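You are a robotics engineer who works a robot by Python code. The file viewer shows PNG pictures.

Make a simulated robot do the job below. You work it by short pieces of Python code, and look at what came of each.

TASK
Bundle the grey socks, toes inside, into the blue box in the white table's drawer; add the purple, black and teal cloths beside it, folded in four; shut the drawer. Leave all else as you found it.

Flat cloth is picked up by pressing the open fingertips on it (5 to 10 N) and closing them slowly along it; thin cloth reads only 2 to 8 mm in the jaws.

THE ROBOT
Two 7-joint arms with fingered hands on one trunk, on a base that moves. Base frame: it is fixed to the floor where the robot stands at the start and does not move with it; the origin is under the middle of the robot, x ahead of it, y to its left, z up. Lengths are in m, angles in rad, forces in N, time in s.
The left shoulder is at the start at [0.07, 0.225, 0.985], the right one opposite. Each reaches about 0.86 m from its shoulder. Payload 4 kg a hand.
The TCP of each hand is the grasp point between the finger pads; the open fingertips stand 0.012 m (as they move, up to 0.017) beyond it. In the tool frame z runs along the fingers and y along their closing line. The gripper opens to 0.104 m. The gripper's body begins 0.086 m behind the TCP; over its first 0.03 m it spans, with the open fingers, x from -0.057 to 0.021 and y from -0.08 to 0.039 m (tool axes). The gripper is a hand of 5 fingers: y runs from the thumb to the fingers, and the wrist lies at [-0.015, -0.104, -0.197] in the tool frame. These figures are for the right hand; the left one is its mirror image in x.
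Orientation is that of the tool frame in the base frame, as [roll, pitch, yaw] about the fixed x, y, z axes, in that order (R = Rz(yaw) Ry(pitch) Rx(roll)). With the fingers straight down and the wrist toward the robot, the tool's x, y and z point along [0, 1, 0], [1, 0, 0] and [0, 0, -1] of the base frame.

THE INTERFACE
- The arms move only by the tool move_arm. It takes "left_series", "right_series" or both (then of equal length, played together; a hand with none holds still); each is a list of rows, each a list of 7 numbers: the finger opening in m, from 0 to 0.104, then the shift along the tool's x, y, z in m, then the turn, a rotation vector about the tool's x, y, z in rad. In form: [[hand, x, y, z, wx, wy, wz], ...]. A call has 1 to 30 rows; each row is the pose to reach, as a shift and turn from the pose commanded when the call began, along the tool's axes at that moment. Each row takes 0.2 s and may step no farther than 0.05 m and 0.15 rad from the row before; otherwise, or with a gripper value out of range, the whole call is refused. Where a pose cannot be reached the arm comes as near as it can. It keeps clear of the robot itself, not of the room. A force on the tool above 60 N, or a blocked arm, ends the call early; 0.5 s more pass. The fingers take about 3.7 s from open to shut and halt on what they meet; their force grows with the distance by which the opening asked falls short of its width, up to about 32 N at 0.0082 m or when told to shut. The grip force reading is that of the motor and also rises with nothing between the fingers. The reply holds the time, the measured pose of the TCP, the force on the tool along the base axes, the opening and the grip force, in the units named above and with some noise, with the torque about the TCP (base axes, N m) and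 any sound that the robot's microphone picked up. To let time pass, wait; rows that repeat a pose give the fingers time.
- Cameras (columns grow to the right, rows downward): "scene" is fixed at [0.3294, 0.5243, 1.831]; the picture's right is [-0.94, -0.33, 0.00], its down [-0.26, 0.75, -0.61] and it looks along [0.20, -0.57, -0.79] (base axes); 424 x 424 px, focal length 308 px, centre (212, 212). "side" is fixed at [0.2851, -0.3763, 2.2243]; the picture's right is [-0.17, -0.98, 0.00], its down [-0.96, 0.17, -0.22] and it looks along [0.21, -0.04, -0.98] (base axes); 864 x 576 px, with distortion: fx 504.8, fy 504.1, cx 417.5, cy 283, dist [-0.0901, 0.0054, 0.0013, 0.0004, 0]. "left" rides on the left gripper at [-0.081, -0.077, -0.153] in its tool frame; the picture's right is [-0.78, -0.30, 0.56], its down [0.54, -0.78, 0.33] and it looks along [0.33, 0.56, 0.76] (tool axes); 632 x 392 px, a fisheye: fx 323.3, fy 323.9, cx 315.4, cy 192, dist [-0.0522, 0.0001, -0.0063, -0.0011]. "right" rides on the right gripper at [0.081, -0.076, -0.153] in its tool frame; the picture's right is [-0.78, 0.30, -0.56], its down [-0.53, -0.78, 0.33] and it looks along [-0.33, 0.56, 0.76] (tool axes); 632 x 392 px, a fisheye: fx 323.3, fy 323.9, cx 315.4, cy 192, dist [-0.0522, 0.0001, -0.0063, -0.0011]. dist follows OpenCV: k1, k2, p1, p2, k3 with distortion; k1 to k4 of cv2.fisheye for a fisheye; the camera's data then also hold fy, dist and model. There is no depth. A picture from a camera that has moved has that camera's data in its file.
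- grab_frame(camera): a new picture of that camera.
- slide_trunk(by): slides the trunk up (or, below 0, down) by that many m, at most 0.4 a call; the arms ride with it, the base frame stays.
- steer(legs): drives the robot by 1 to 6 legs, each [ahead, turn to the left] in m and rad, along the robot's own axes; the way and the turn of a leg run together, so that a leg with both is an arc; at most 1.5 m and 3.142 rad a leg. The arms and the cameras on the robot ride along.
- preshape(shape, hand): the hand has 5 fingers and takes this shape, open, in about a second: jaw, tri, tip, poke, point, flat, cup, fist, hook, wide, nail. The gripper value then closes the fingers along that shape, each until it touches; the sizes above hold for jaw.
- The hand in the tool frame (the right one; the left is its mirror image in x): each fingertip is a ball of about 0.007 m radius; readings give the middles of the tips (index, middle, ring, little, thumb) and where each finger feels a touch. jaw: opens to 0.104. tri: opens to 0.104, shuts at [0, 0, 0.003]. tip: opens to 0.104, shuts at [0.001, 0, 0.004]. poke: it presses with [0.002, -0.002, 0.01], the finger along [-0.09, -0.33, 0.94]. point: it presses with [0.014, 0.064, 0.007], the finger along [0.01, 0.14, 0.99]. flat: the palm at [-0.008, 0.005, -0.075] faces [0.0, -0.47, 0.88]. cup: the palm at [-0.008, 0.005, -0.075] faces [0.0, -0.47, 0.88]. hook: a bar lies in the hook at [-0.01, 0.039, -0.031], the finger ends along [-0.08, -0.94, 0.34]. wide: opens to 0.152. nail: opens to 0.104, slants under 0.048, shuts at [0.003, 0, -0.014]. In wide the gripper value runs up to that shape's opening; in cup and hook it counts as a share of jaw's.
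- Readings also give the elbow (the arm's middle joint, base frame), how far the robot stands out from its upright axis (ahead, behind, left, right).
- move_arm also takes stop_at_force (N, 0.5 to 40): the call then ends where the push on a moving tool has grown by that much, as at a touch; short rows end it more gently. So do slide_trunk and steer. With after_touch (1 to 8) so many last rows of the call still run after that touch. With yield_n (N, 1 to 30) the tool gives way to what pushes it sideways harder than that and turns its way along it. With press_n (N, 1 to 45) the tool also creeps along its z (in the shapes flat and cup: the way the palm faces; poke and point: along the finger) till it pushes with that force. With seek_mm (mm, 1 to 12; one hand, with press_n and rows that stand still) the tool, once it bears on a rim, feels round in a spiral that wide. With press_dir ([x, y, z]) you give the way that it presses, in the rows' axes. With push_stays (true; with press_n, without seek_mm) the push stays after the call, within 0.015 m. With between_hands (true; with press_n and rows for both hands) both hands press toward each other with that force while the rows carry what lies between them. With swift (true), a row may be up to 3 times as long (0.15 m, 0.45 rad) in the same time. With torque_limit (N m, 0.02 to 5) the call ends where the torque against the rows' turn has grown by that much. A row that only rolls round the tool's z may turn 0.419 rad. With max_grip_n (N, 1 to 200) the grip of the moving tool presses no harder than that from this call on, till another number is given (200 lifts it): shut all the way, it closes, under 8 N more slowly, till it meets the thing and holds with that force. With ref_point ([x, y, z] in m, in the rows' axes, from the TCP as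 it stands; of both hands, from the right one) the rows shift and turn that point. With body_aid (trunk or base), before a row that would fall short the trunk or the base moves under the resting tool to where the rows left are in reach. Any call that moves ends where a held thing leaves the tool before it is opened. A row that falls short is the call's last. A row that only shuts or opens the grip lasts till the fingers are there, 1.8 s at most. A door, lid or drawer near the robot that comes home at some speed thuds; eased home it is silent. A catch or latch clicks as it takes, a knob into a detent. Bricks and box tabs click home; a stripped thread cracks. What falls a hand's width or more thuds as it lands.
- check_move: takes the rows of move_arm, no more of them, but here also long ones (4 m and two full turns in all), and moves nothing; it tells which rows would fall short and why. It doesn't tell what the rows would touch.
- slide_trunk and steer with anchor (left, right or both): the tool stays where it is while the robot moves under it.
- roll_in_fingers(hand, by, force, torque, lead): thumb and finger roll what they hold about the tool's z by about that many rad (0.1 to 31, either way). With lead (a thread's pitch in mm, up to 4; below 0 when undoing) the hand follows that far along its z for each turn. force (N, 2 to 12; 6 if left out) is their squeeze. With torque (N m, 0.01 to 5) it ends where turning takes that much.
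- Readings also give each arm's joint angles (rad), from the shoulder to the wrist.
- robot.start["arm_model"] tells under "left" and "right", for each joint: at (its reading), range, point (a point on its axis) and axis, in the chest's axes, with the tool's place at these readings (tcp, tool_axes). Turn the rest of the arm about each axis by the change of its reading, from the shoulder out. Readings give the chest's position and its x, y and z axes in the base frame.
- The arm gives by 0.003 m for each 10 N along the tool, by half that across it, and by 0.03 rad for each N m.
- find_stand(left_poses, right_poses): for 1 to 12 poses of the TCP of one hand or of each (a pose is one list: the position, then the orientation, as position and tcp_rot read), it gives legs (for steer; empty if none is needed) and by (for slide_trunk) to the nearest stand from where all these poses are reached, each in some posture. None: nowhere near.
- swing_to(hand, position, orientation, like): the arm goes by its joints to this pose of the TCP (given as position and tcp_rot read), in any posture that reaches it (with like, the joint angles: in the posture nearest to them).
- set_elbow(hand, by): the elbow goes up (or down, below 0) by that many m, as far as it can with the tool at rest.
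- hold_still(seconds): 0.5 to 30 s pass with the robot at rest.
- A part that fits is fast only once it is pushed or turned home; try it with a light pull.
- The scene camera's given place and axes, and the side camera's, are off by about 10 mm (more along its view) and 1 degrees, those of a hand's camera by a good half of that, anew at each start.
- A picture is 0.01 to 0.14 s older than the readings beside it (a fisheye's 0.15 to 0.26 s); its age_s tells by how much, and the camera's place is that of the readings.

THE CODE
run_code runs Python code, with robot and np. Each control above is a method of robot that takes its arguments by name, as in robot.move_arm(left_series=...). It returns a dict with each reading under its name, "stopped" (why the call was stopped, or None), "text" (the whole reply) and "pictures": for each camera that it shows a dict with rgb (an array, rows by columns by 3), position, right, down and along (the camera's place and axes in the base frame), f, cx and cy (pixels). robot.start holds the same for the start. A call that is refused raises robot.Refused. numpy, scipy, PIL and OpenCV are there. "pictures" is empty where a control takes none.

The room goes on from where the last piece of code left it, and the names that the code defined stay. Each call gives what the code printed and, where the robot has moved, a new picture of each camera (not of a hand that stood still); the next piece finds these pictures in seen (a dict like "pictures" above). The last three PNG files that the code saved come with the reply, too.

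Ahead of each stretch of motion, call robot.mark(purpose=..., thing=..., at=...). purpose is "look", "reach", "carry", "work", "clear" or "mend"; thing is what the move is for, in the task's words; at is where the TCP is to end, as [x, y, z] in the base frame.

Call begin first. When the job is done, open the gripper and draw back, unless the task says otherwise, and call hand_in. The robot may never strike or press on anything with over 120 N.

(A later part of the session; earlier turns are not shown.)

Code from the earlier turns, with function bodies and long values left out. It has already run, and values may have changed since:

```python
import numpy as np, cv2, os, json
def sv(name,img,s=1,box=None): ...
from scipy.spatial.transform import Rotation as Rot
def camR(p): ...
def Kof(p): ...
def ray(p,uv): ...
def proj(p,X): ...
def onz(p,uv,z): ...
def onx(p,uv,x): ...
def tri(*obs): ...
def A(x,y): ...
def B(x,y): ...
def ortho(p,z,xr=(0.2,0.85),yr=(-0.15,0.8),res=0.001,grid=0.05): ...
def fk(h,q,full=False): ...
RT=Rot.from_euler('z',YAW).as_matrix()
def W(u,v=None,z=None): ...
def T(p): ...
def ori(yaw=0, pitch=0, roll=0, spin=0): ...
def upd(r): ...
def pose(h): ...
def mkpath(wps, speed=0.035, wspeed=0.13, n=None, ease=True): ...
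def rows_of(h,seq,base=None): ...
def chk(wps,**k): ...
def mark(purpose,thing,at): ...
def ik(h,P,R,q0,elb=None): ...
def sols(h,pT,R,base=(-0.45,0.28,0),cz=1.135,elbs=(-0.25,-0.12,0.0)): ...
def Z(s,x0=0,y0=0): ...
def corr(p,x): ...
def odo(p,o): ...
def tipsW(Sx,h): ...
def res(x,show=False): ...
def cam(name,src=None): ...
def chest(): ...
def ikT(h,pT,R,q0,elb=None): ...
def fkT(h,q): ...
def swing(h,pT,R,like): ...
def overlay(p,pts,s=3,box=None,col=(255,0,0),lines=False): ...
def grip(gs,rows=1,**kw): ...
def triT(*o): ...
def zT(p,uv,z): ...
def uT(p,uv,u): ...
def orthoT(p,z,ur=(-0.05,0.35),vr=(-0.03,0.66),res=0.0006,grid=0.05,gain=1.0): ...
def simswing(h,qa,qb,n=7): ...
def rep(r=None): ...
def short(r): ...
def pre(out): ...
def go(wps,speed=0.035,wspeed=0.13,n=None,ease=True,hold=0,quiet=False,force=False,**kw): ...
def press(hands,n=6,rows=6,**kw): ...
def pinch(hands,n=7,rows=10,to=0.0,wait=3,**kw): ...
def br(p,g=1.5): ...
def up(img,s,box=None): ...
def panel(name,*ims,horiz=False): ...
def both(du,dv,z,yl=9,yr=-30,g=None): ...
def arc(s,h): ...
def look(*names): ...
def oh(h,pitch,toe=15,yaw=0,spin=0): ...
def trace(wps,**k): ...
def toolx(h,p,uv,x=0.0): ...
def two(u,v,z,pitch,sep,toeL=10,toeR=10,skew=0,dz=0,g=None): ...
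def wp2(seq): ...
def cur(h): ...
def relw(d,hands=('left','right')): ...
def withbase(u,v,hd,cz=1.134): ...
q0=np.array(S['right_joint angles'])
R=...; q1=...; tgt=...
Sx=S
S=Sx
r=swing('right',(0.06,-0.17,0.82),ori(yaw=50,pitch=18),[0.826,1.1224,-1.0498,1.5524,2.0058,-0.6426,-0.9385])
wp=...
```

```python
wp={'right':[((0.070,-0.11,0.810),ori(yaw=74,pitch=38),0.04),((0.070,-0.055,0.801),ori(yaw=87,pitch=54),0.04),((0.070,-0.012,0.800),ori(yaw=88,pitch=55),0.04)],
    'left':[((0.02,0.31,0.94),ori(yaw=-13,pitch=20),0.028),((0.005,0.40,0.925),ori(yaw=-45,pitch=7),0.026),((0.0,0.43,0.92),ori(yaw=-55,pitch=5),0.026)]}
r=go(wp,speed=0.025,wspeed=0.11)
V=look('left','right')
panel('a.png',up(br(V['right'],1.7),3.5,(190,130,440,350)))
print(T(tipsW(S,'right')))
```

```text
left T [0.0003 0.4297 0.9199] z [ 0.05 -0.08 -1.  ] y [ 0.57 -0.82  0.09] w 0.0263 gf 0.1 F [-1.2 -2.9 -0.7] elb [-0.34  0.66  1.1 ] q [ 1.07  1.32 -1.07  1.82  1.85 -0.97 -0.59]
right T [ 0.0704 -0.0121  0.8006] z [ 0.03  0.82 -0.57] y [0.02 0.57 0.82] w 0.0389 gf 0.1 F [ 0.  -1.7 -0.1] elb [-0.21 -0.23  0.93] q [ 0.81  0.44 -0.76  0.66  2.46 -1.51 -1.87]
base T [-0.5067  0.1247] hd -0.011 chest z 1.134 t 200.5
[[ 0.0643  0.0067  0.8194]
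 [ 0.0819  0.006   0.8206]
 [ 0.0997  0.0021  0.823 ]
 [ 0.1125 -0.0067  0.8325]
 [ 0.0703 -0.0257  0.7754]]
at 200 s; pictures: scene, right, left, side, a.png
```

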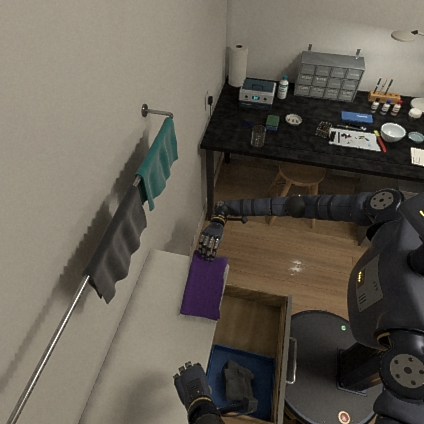

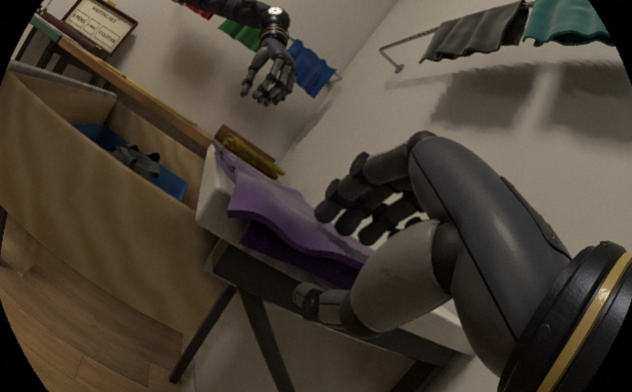

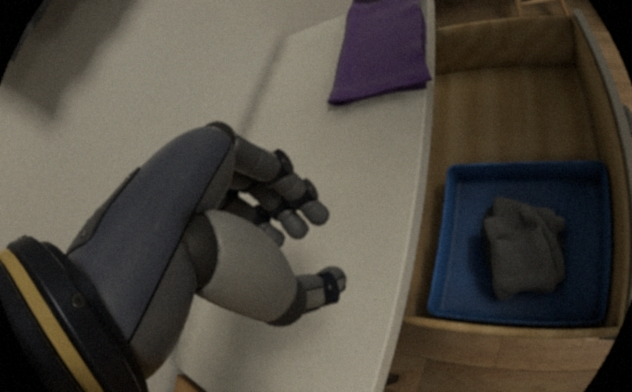

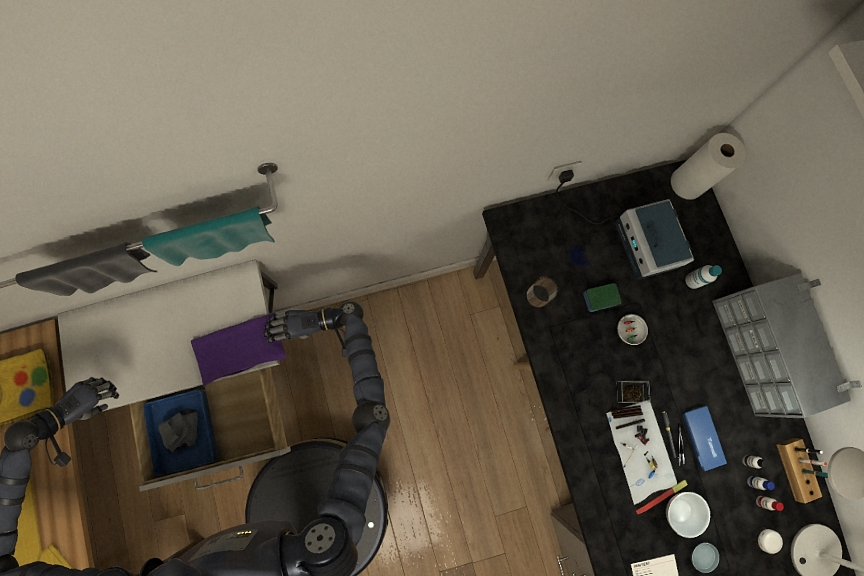

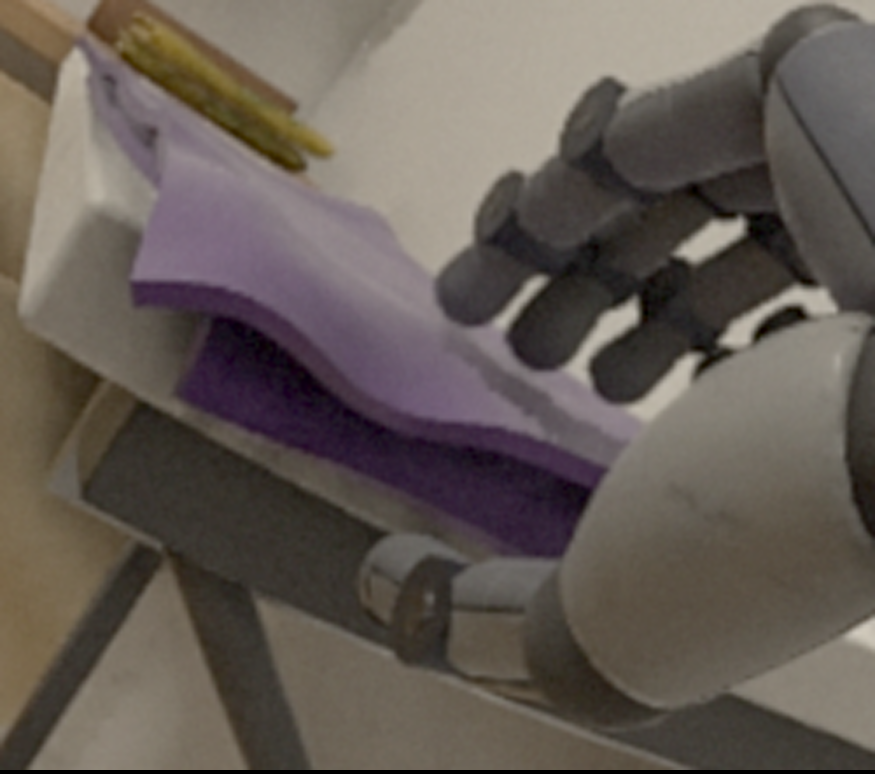

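```python
zr=Z(3.5,190,130)
def vT(p,uv,v):
    d=ray(p,uv)@RT;o=T(p['position']);return o+d*((v-o[1])/d[:,1])[:,None]
for v in (-0.008,-0.014,-0.02):
    print(v,vT(V['right'],[zr(178,395),zr(300,452),zr(420,505),zr(510,550)],v).round(3).tolist())
print('top',vT(V['right'],[zr(133,295),zr(400,425),zr(600,478)],-0.025).round(3).tolist())
print('table corner',vT(V['right'],[zr(97,210),zr(25,322)],0.001).round(3).tolist())
panel('a.png',up(br(V['right'],1.3),7,(50,0,150,75)),up(br(V['right'],2.2),6,(220,190,370,330)),horiz=True)
```

```text
-0.008 [[0.027, -0.008, 0.781], [0.05, -0.008, 0.782], [0.074, -0.008, 0.784], [0.095, -0.008, 0.784]]
-0.014 [[0.026, -0.014, 0.782], [0.047, -0.014, 0.784], [0.071, -0.014, 0.785], [0.091, -0.014, 0.786]]
-0.02 [[0.024, -0.02, 0.784], [0.045, -0.02, 0.785], [0.067, -0.02, 0.787], [0.086, -0.02, 0.787]]
top [[0.009, -0.025, 0.794], [0.054, -0.025, 0.797], [0.09, -0.025, 0.806]]
table corner [[0.002, 0.001, 0.797], [0.001, 0.001, 0.776]]
at 200 s; pictures: a.png
```

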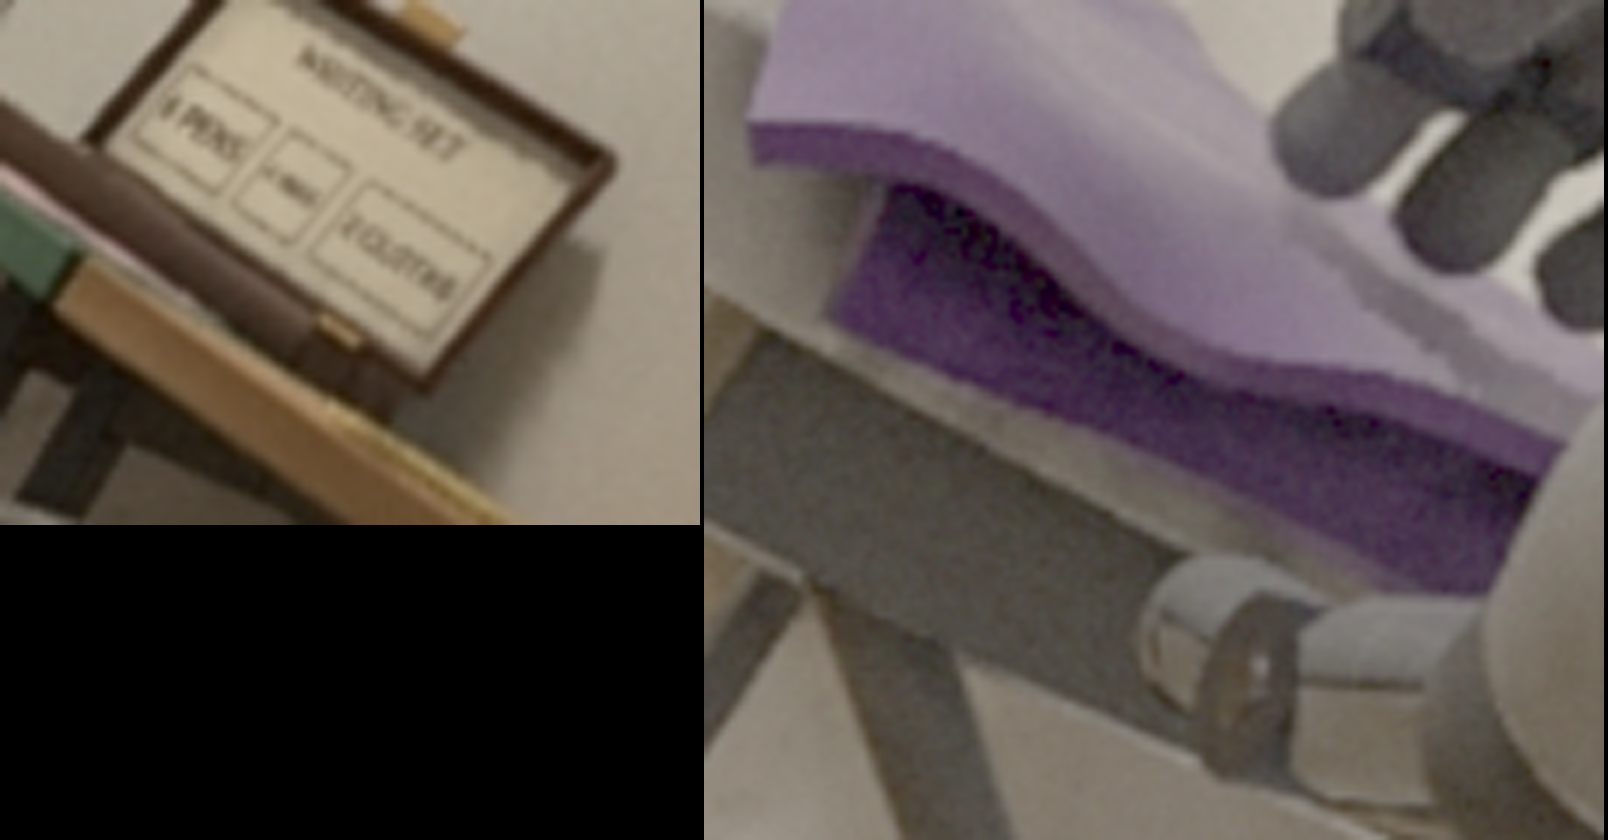

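```python
Rg=ori(yaw=88,pitch=55)
r=go({'right':[((0.072,0.0045,0.7995),Rg,0.04)]},speed=0.006,quiet=True)
print(T(tipsW(S,'right'))[[0,4]],S['right_wrist_force'])
V=look('right');im1=up(br(V['right'],2.0),4,(210,170,400,340))
r=go({'right':[((0.072,-0.0012,0.807),Rg,0.02),((0.072,-0.0065,0.812),Rg,0.0)]},n=10,ease=False,hold=3)
V=look('right')
panel('a.png',im1,up(br(V['right'],2.0),4,(210,170,400,340)),horiz=True)
print(S['right_fingertips'])
```

```text
[[ 0.066   0.0229  0.8181]
 [ 0.0721 -0.0095  0.7741]] [-0.1, -1.2, -0.5]
left T [-0.0002  0.4298  0.9201] z [ 0.05 -0.08 -1.  ] y [ 0.57 -0.82  0.09] w 0.0263 gf 0.0 F [-0.5 -0.7 -0.3] elb [-0.34  0.66  1.1 ] q [ 1.07  1.32 -1.07  1.82  1.84 -0.97 -0.59]
right T [ 0.0715 -0.0061  0.812 ] z [ 0.03  0.82 -0.57] y [0.02 0.57 0.82] w 0.0078 gf 18.4 F [ 0.4 -1.  -1.2] elb [-0.22 -0.23  0.93] q [ 0.79  0.45 -0.74  0.73  2.45 -1.48 -1.84]
base T [-0.5067  0.1247] hd -0.011 chest z 1.134 t 205.0
[[0.0054, 0.0103, 0.0046], [-0.0107, 0.0086, 0.0031], [-0.0277, 0.0067, 0.0016], [-0.0433, 0.01, -0.0117], [0.0017, -0.0061, 0.0011]]
at 205 s; pictures: scene, right, side, a.png
```

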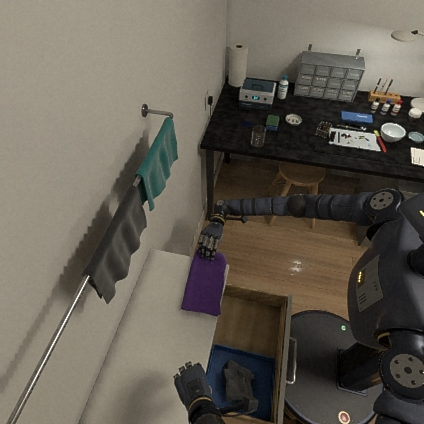

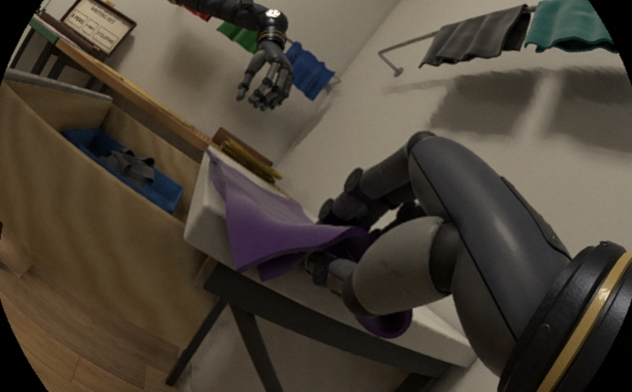

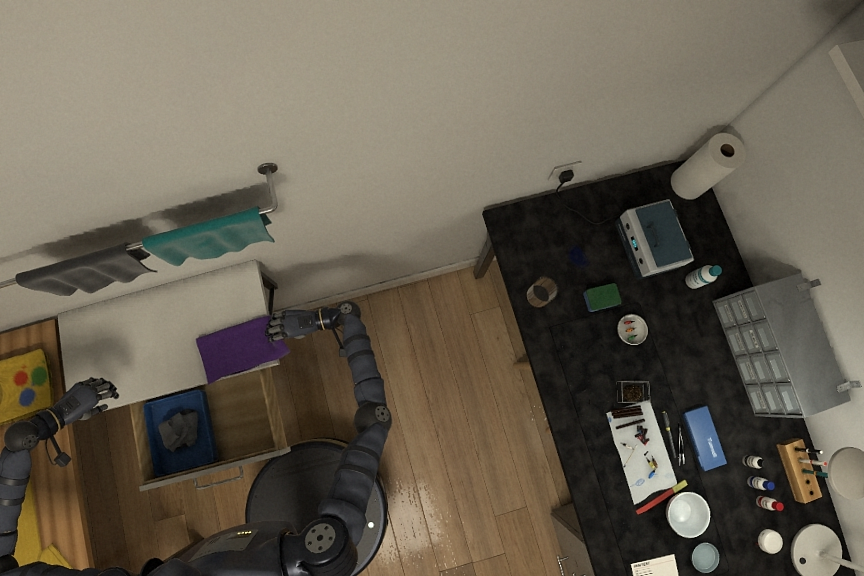

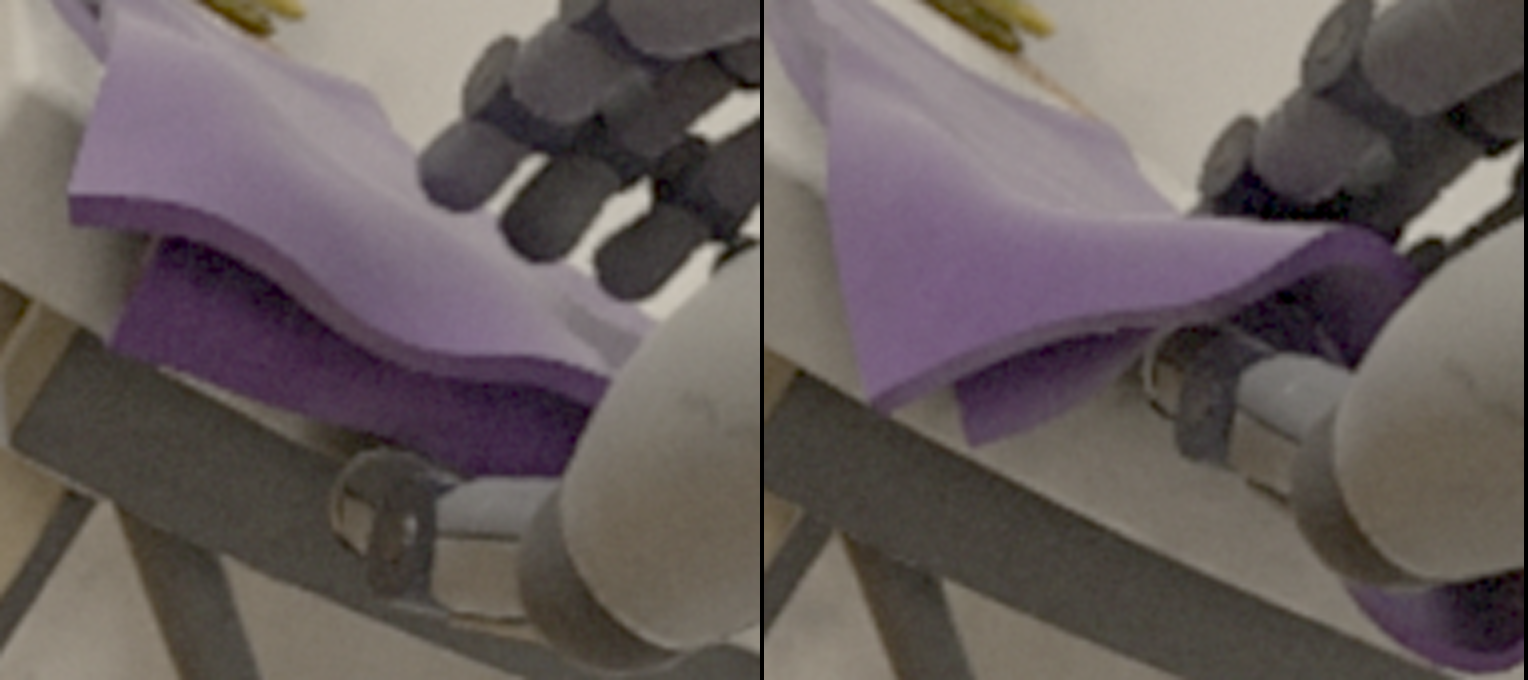

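```python
mark('carry','half-folded purple cloth into the drawer',(-0.11,0.21,0.91))
wp={'right':[((0.070,0.01,0.87),ori(yaw=88,pitch=45)),((0.06,0.08,0.97),ori(yaw=88,pitch=28)),((0.02,0.16,1.035),ori(yaw=89,pitch=16)),((-0.085,0.215,1.03),ori(yaw=90,pitch=12)),((-0.11,0.222,0.96),ori(yaw=90,pitch=10))]}
trace(wp,speed=0.02)
r=go(wp,speed=0.02)
V=look('left','right','scene','side')
```

```text
right 3 [0.07 0.01 0.88] wr [ 0.08 -0.2   0.95] el [-0.22 -0.28  0.96] [ 0.86  0.59 -0.82  1.14  2.33 -1.24 -1.51] 0.0 0.0
right 7 [0.06 0.06 0.94] wr [ 0.07 -0.14  1.05] el [-0.2  -0.28  1.01] [ 1.05  0.62 -0.94  1.36  2.15 -1.11 -1.16] 0.0 0.0
right 11 [0.05 0.11 1.  ] wr [ 0.06 -0.06  1.14] el [-0.16 -0.26  1.06] [ 1.27  0.54 -1.06  1.46  1.99 -1.1  -0.82] 0.0 0.0
right 15 [0.01 0.17 1.03] wr [0.02 0.01 1.2 ] el [-0.14 -0.23  1.1 ] [ 1.42  0.44 -1.16  1.55  1.87 -1.11 -0.54] 0.0 0.0
right 19 [-0.07  0.21  1.03] wr [-0.05  0.06  1.2 ] el [-0.14 -0.22  1.11] [ 1.46  0.42 -1.23  1.81  1.73 -1.03 -0.24] 0.0 0.0
right 23 [-0.11  0.22  0.99] wr [-0.09  0.08  1.16] el [-0.14 -0.22  1.09] [ 1.43  0.41 -1.32  1.93  1.59 -0.97 -0.1 ] 0.0 0.0
right 25 [-0.11  0.22  0.96] wr [-0.1   0.08  1.14] el [-0.14 -0.22  1.08] [ 1.39  0.41 -1.36  1.94  1.53 -0.94 -0.09] 0.0 0.0
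left T [0.0001 0.4298 0.9201] z [ 0.05 -0.08 -1.  ] y [ 0.57 -0.82  0.09] w 0.0263 gf 0.1 F [-0.4 -1.4  0.4] elb [-0.34  0.66  1.1 ] q [ 1.1   1.33 -1.11  1.82  1.85 -0.96 -0.6 ]
right T [-0.1097  0.2223  0.9602] z [-0.    0.18 -0.98] y [-0.    0.98  0.18] w 0.0007 gf 32.2 F [-0.9 -0.9  0.2] elb [-0.14 -0.22  1.09] q [ 1.43  0.42 -1.41  1.94  1.56 -0.89 -0.1 ]
base T [-0.5067  0.1247] hd -0.011 chest z 1.1341 t 210.6
at 211 s; pictures: scene, right, side
```

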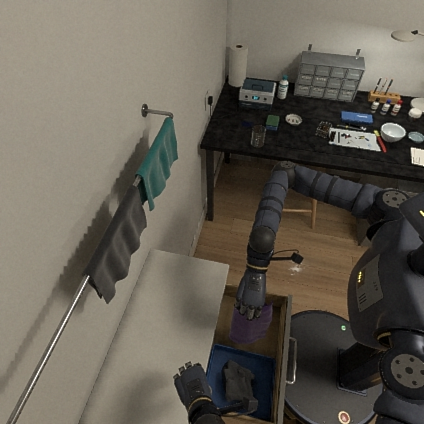

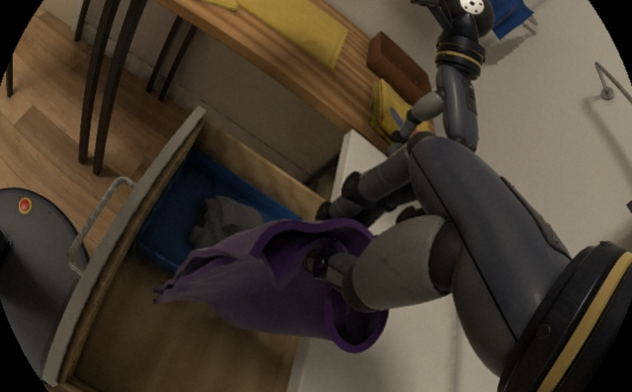

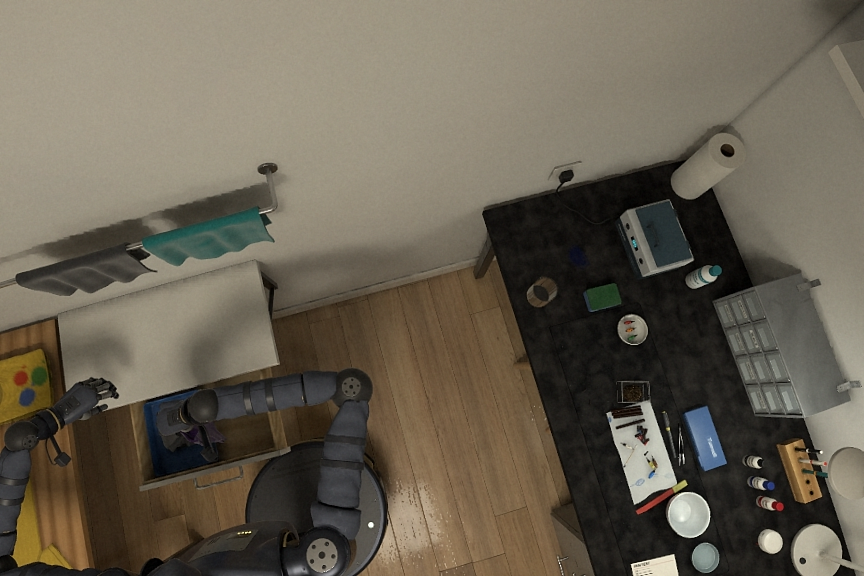

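```python
panel('a.png',up(br(V['left'],1.7),3.5,(380,0,632,250)),up(br(V['right'],1.7),3.5,(130,170,410,392)),horiz=True)
```

```text
at 211 s; pictures: a.png
```

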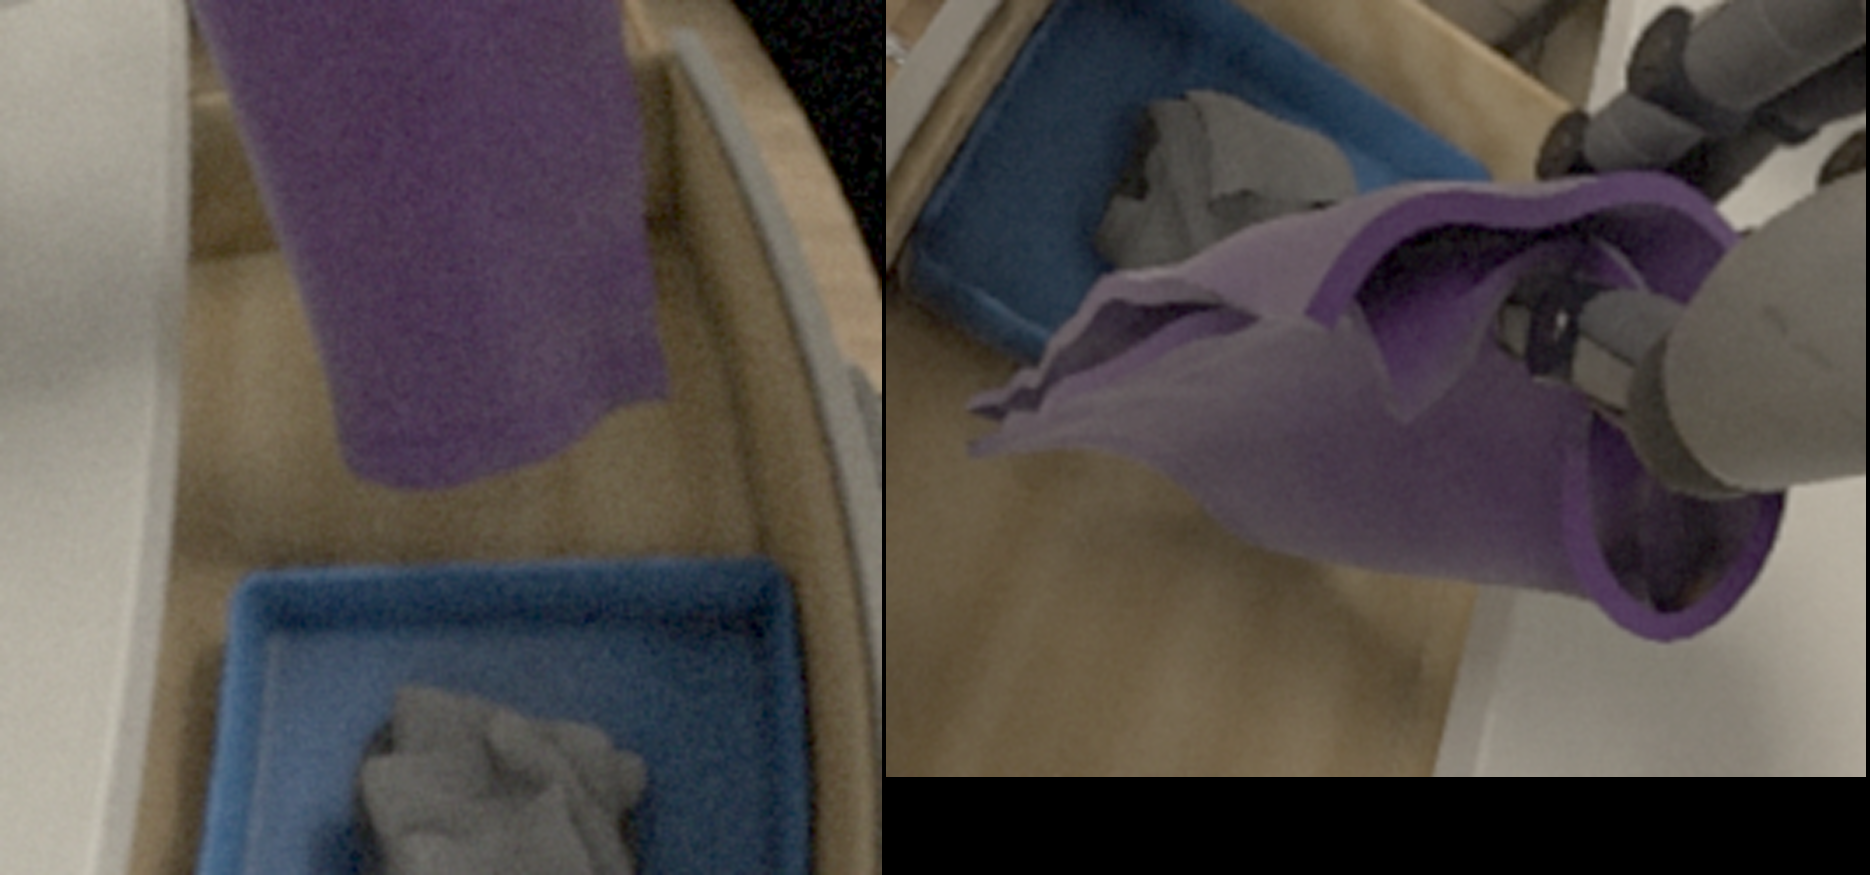

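```python
print(triT((V['left'],(571,114)),(V['right'],(154,286.6))))
print(triT((V['left'],(480,134)),(V['right'],(237,326))))
print(zT(V['left'],[(571,114),(545,128),(500,140),(480,134)],0.74))
print(zT(V['left'],[(380+190/3.5,262/3.5),(380+685/3.5,262/3.5)],0.668))
```

```text
(array([-0.1759,  0.2228,  0.7408]), [0.0025, 0.0025])
(array([-0.0547,  0.2332,  0.7196]), [0.0035, 0.0035])
[[-0.1784  0.2228  0.74  ]
 [-0.1391  0.2415  0.74  ]
 [-0.08    0.2552  0.74  ]
 [-0.0549  0.2454  0.74  ]]
[[ 0.0369  0.0676  0.668 ]
 [-0.2217  0.0939  0.668 ]]
at 211 s; pictures: none, as the robot has not moved
```

```python
mark('work','fold the purple cloth in four in the drawer',(-0.108,0.21,0.695))
def D(v,z,p,u=-0.108,yaw=90): return ((u,v,z),ori(yaw=yaw,pitch=p))
wp={'right':[D(0.232,0.922,10),D(0.21,0.897,10),D(0.178,0.868,10),D(0.133,0.823,10),D(0.09,0.783,8)]}
r=go(wp,speed=0.014)
V=look('left','right','scene','side')
panel('a.png',up(br(V['left'],1.7),3.5,(400,0,632,200)),orthoT(V['left'],0.672,(-0.24,0.02),(0.04,0.3),gain=1.8,res=0.0004),horiz=True)
```

```text
left T [0.0001 0.4299 0.9198] z [ 0.05 -0.08 -1.  ] y [ 0.57 -0.82  0.09] w 0.0263 gf 0.1 F [-0.9 -1.7  0.4] elb [-0.34  0.66  1.1 ] q [ 1.1   1.33 -1.11  1.82  1.85 -0.96 -0.6 ]
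right T [-0.1083  0.0891  0.7836] z [-0.    0.13 -0.99] y [-0.    0.99  0.13] w 0.0007 gf 32.3 F [-0.5  0.4  0.2] elb [-0.22 -0.32  1.02] q [ 1.12  0.77 -1.57  1.95  1.55 -0.7  -0.58]
base T [-0.5067  0.1247] hd -0.011 chest z 1.1344 t 215.2
at 215 s; pictures: scene, right, side, a.png
```

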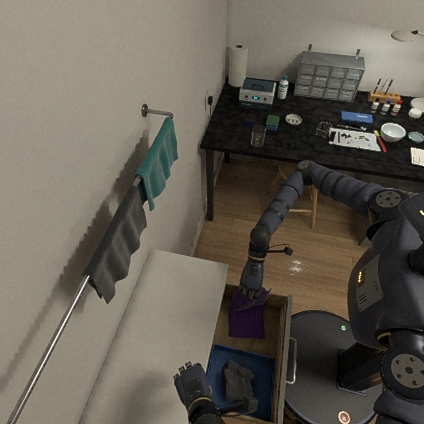

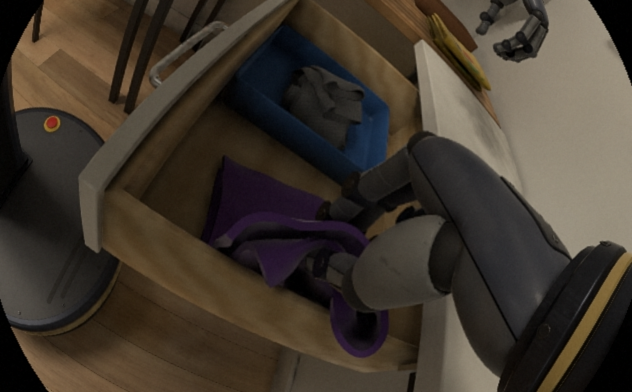

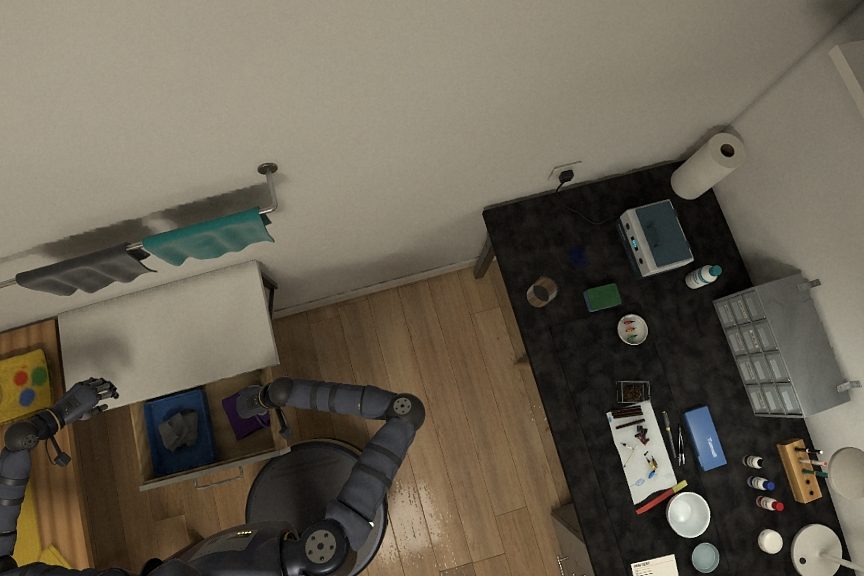

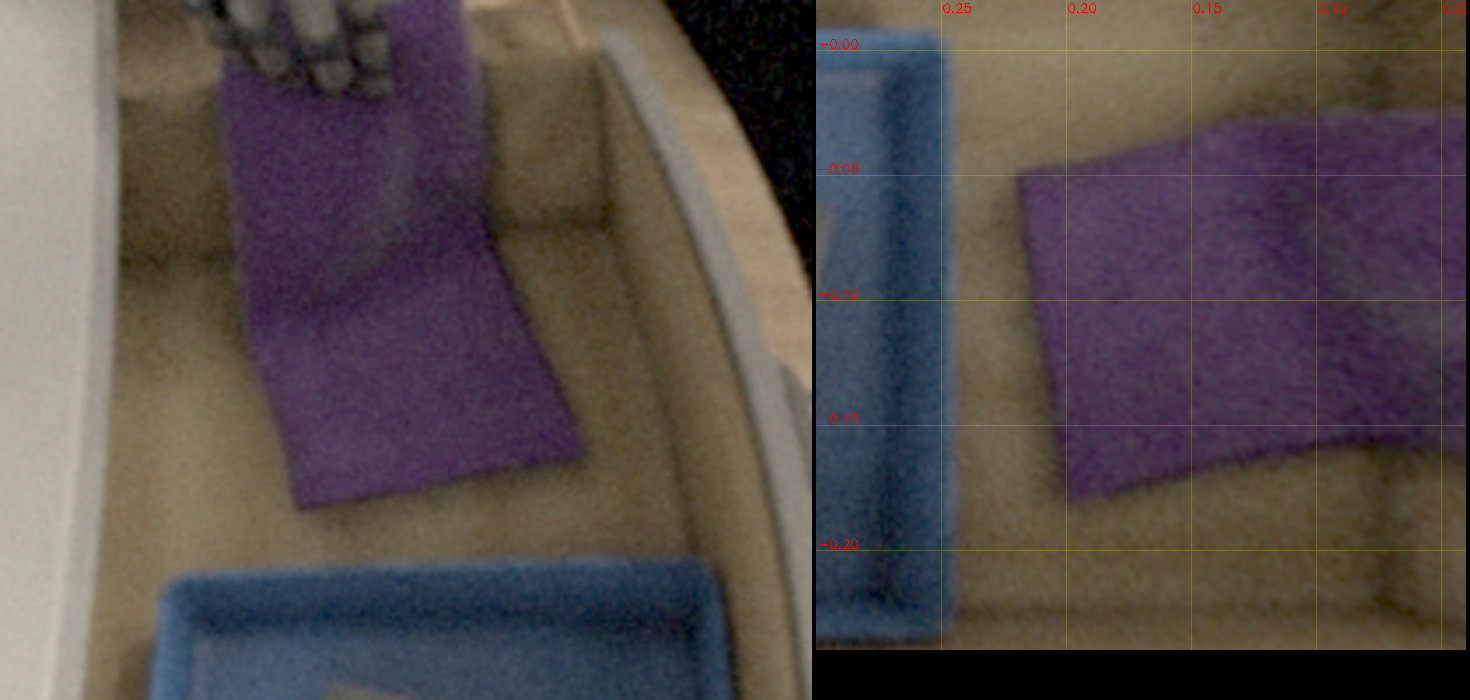

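```python
wp={'right':[D(0.125,0.777,2,-0.106,93),D(0.165,0.752,-8,-0.110,96),D(0.192,0.722,-16,-0.113,98)]}
r=go(wp,speed=0.012)
V=look('left','right','scene','side')
panel('a.png',up(br(V['left'],1.9),4,(420,20,612,180)),up(br(V['right'],2.0),3,(180,160,420,392)),horiz=True)
```

```text
left T [0.     0.4297 0.9201] z [ 0.05 -0.08 -1.  ] y [ 0.57 -0.82  0.09] w 0.0263 gf 0.0 F [-0.6 -1.   0. ] elb [-0.34  0.66  1.1 ] q [ 1.11  1.33 -1.11  1.82  1.86 -0.96 -0.6 ]
right T [-0.1128  0.192   0.7219] z [ 0.04 -0.27 -0.96] y [-0.14  0.95 -0.28] w 0.0007 gf 32.5 F [-1.9 -0.7  0.8] elb [-0.14 -0.15  1.01] q [ 1.21  0.2  -1.74  1.61  1.3  -1.   -0.28]
base T [-0.5067  0.1247] hd -0.011 chest z 1.1334 t 218.1
at 218 s; pictures: scene, right, side, a.png
```

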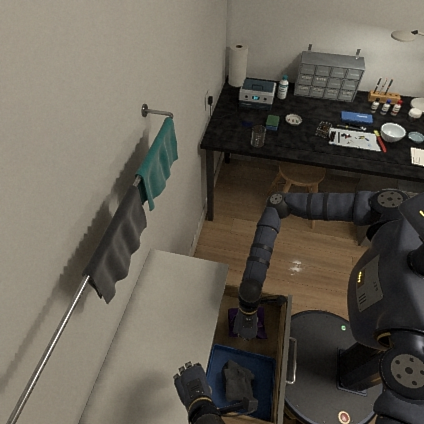

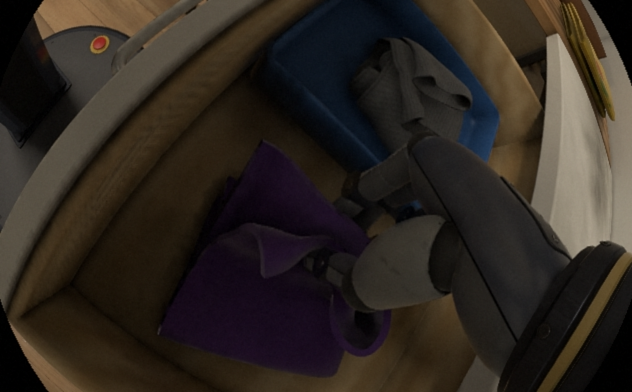

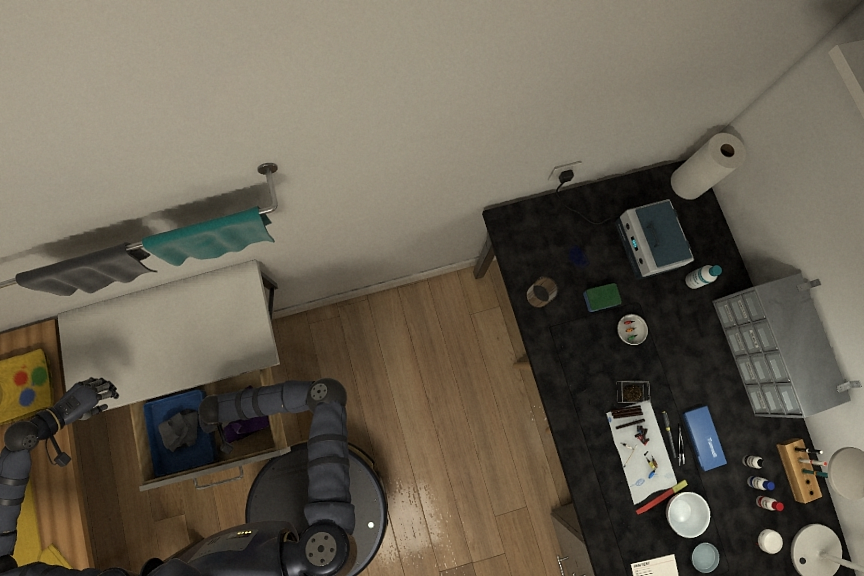

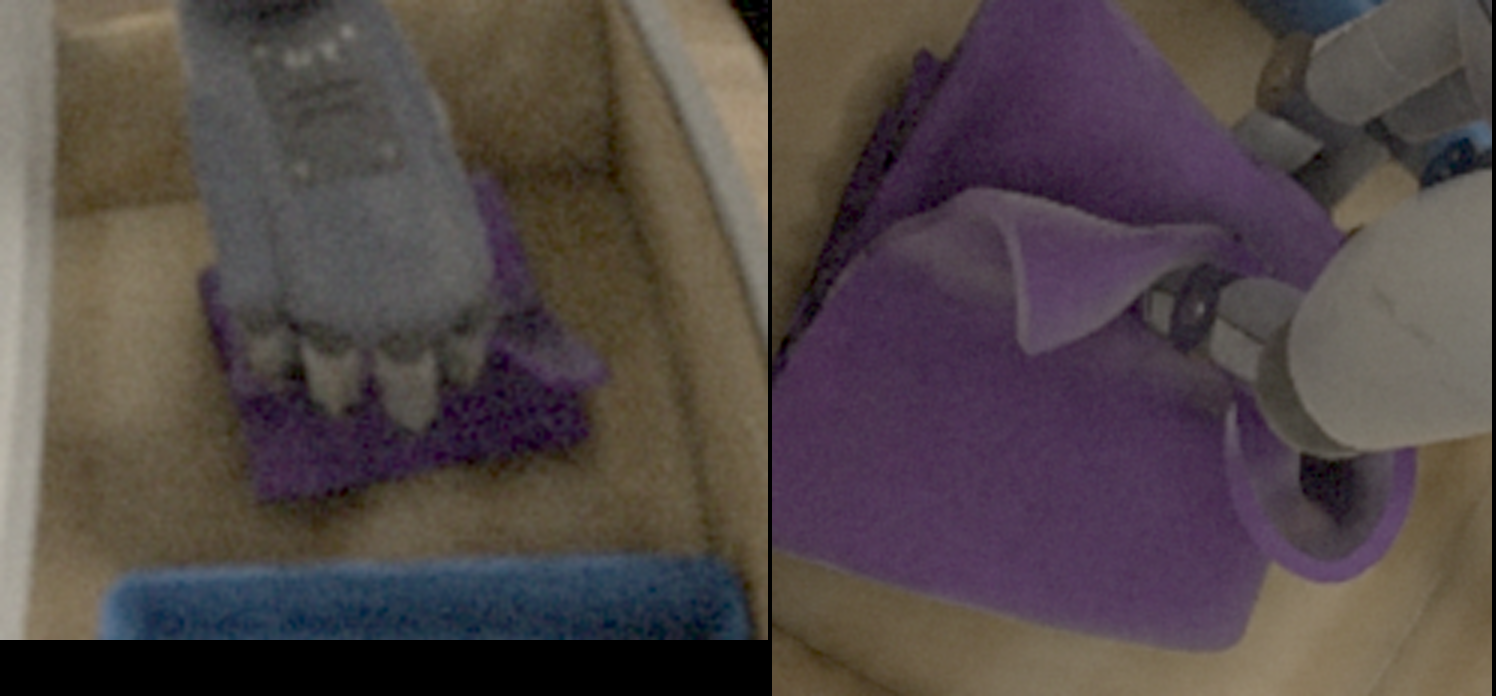

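```python
r=go({'right':[D(0.192,0.70,-29,-0.113,98)]},speed=0.008,wspeed=0.06,quiet=True)
V=look('right');im1=up(br(V['right'],2.0),2.5,(150,120,420,392))
mark('clear','purple cloth',(-0.11,0.19,0.82))
r=grip({'right':0.022},2)
V=look('right','left');im2=up(br(V['right'],2.0),2.5,(150,120,420,392))
panel('a.png',im1,im2,horiz=True)
```

```text
left T [0.0001 0.43   0.9199] z [ 0.05 -0.08 -1.  ] y [ 0.57 -0.82  0.09] w 0.0263 gf 0.0 F [-1.  -0.5  0. ] elb [-0.34  0.66  1.1 ] q [ 1.11  1.33 -1.11  1.82  1.86 -0.96 -0.6 ]
right T [-0.113   0.1917  0.7007] z [ 0.07 -0.48 -0.87] y [-0.12  0.87 -0.49] w 0.0233 gf 0.1 F [-2.7 -1.4  1.1] elb [-0.13 -0.1   1.02] q [ 1.22  0.04 -1.82  1.48  1.26 -1.16 -0.2 ]
base T [-0.5067  0.1247] hd -0.011 chest z 1.1334 t 225.1
at 225 s; pictures: scene, right, side, a.png
```

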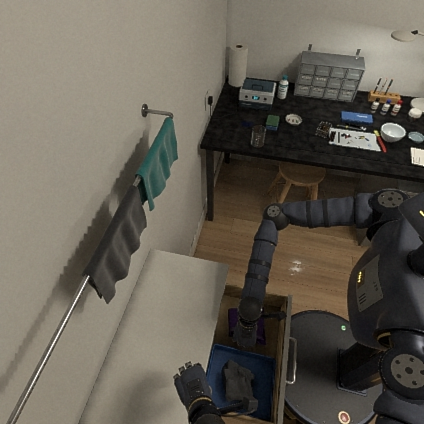

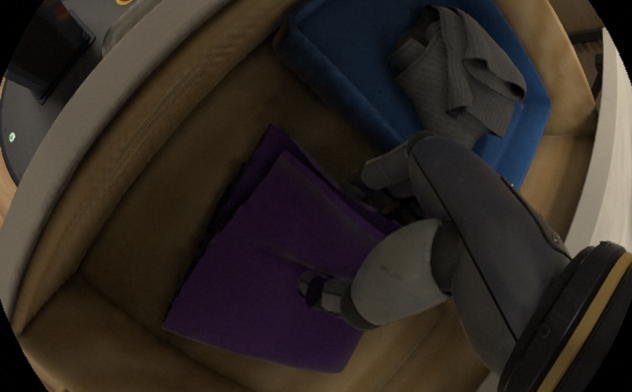

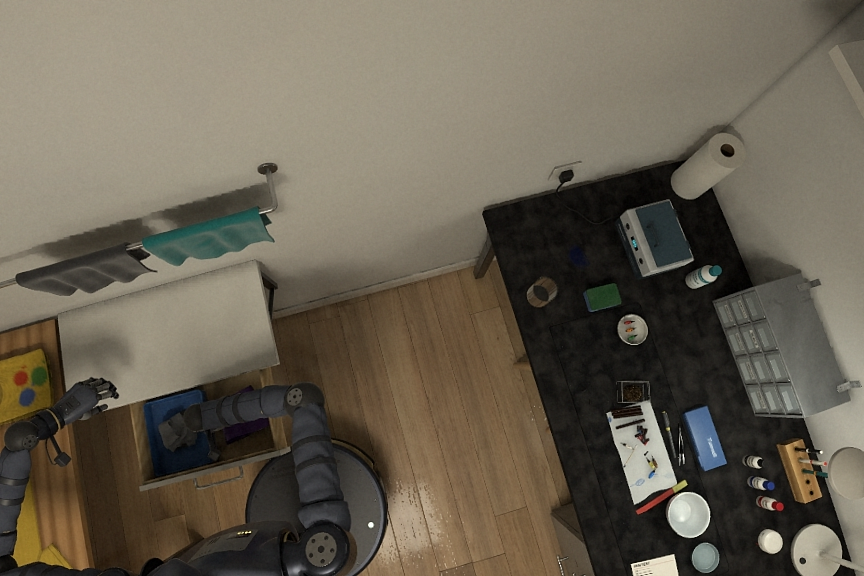

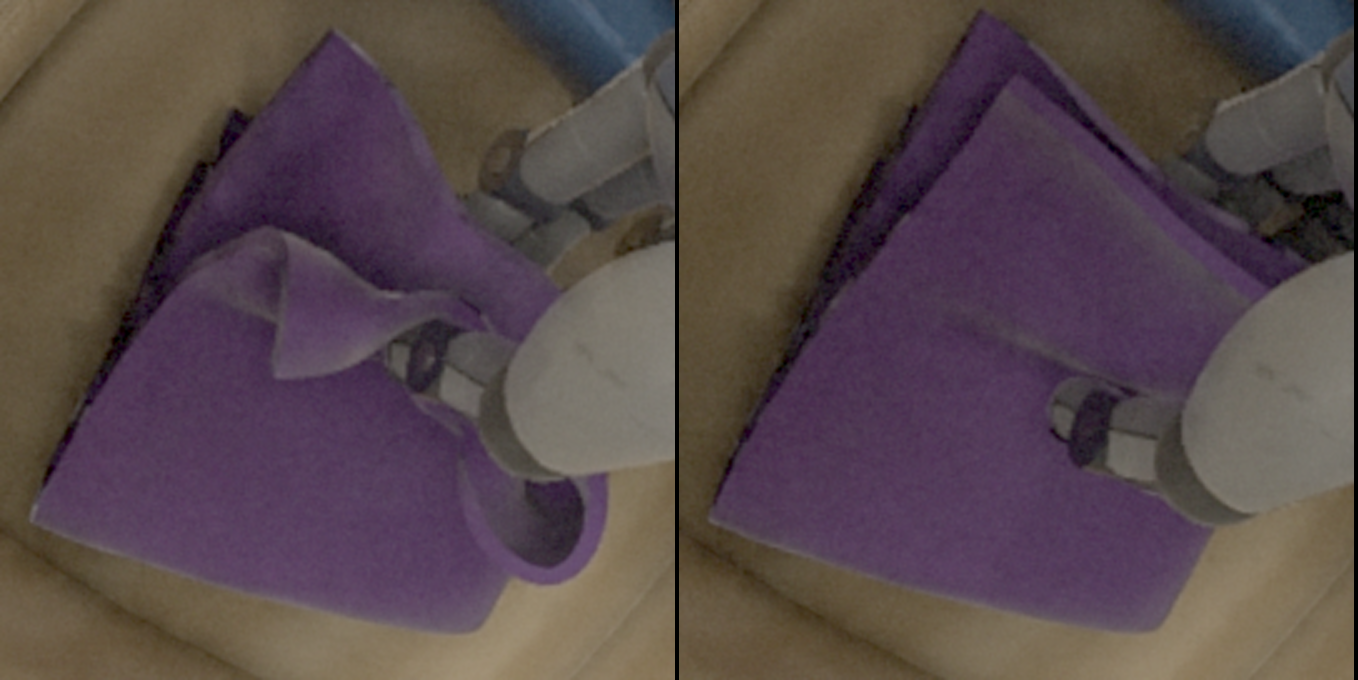

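```python
def bythumb(p,R,g): return (np.array(p)-RT.T@R@np.array([0,-(g/2+0.007),0.002]),R,g)
print(T(tipsW(S,'right'))[[0,4]])
r=go({'right':[bythumb((-0.110,0.170,0.688),ori(yaw=98,pitch=0),0.024)]},speed=0.008,wspeed=0.09,quiet=True)
print(T(tipsW(S,'right'))[[0,4]],S['right_wrist_force'])
r=go({'right':[bythumb((-0.110,0.170,0.688),ori(yaw=98,pitch=12),0.054)]},n=7,ease=False,hold=1,quiet=True)
print(T(tipsW(S,'right'))[[0,4]],S['right_wrist_force'])
r=go({'right':[(cur('right')+[0,0.003,0.04],None,0.054),((-0.10,0.17,0.83),ori(yaw=80,pitch=10),0.045)]},speed=0.02)
V=look('left','right','scene','side')
panel('a.png',up(br(V['right'],2.0),2.5,(130,120,400,392)),orthoT(V['left'],0.68,(-0.24,0.02),(0.04,0.3),gain=1.8,res=0.0005),orthoT(V['right'],0.68,(-0.24,0.02),(0.04,0.3),gain=1.8,res=0.0005),horiz=True)
```

```text
[[-0.1211  0.2041  0.6879]
 [-0.1104  0.1733  0.7084]]
[[-0.1215  0.207   0.6863]
 [-0.1099  0.1687  0.688 ]] [-1.2, 0.9, 1.7]
[[-0.1244  0.2347  0.7003]
 [-0.1086  0.1664  0.6864]] [-1.3, -3.1, 0.5]
left T [0.0001 0.4299 0.9199] z [ 0.05 -0.08 -1.  ] y [ 0.57 -0.82  0.09] w 0.0263 gf 0.1 F [-0.7 -0.9  0.7] elb [-0.34  0.66  1.1 ] q [ 1.1   1.33 -1.11  1.82  1.85 -0.96 -0.6 ]
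right T [-0.1002  0.1698  0.8292] z [ 0.02  0.17 -0.99] y [0.17 0.97 0.17] w 0.0451 gf 0.0 F [-1.4 -1.  -0.6] elb [-0.18 -0.27  1.02] q [ 1.16  0.58 -1.52  1.99  1.2  -0.73 -0.02]
base T [-0.5067  0.1247] hd -0.011 chest z 1.1344 t 231.5
at 231 s; pictures: scene, right, side, a.png
```

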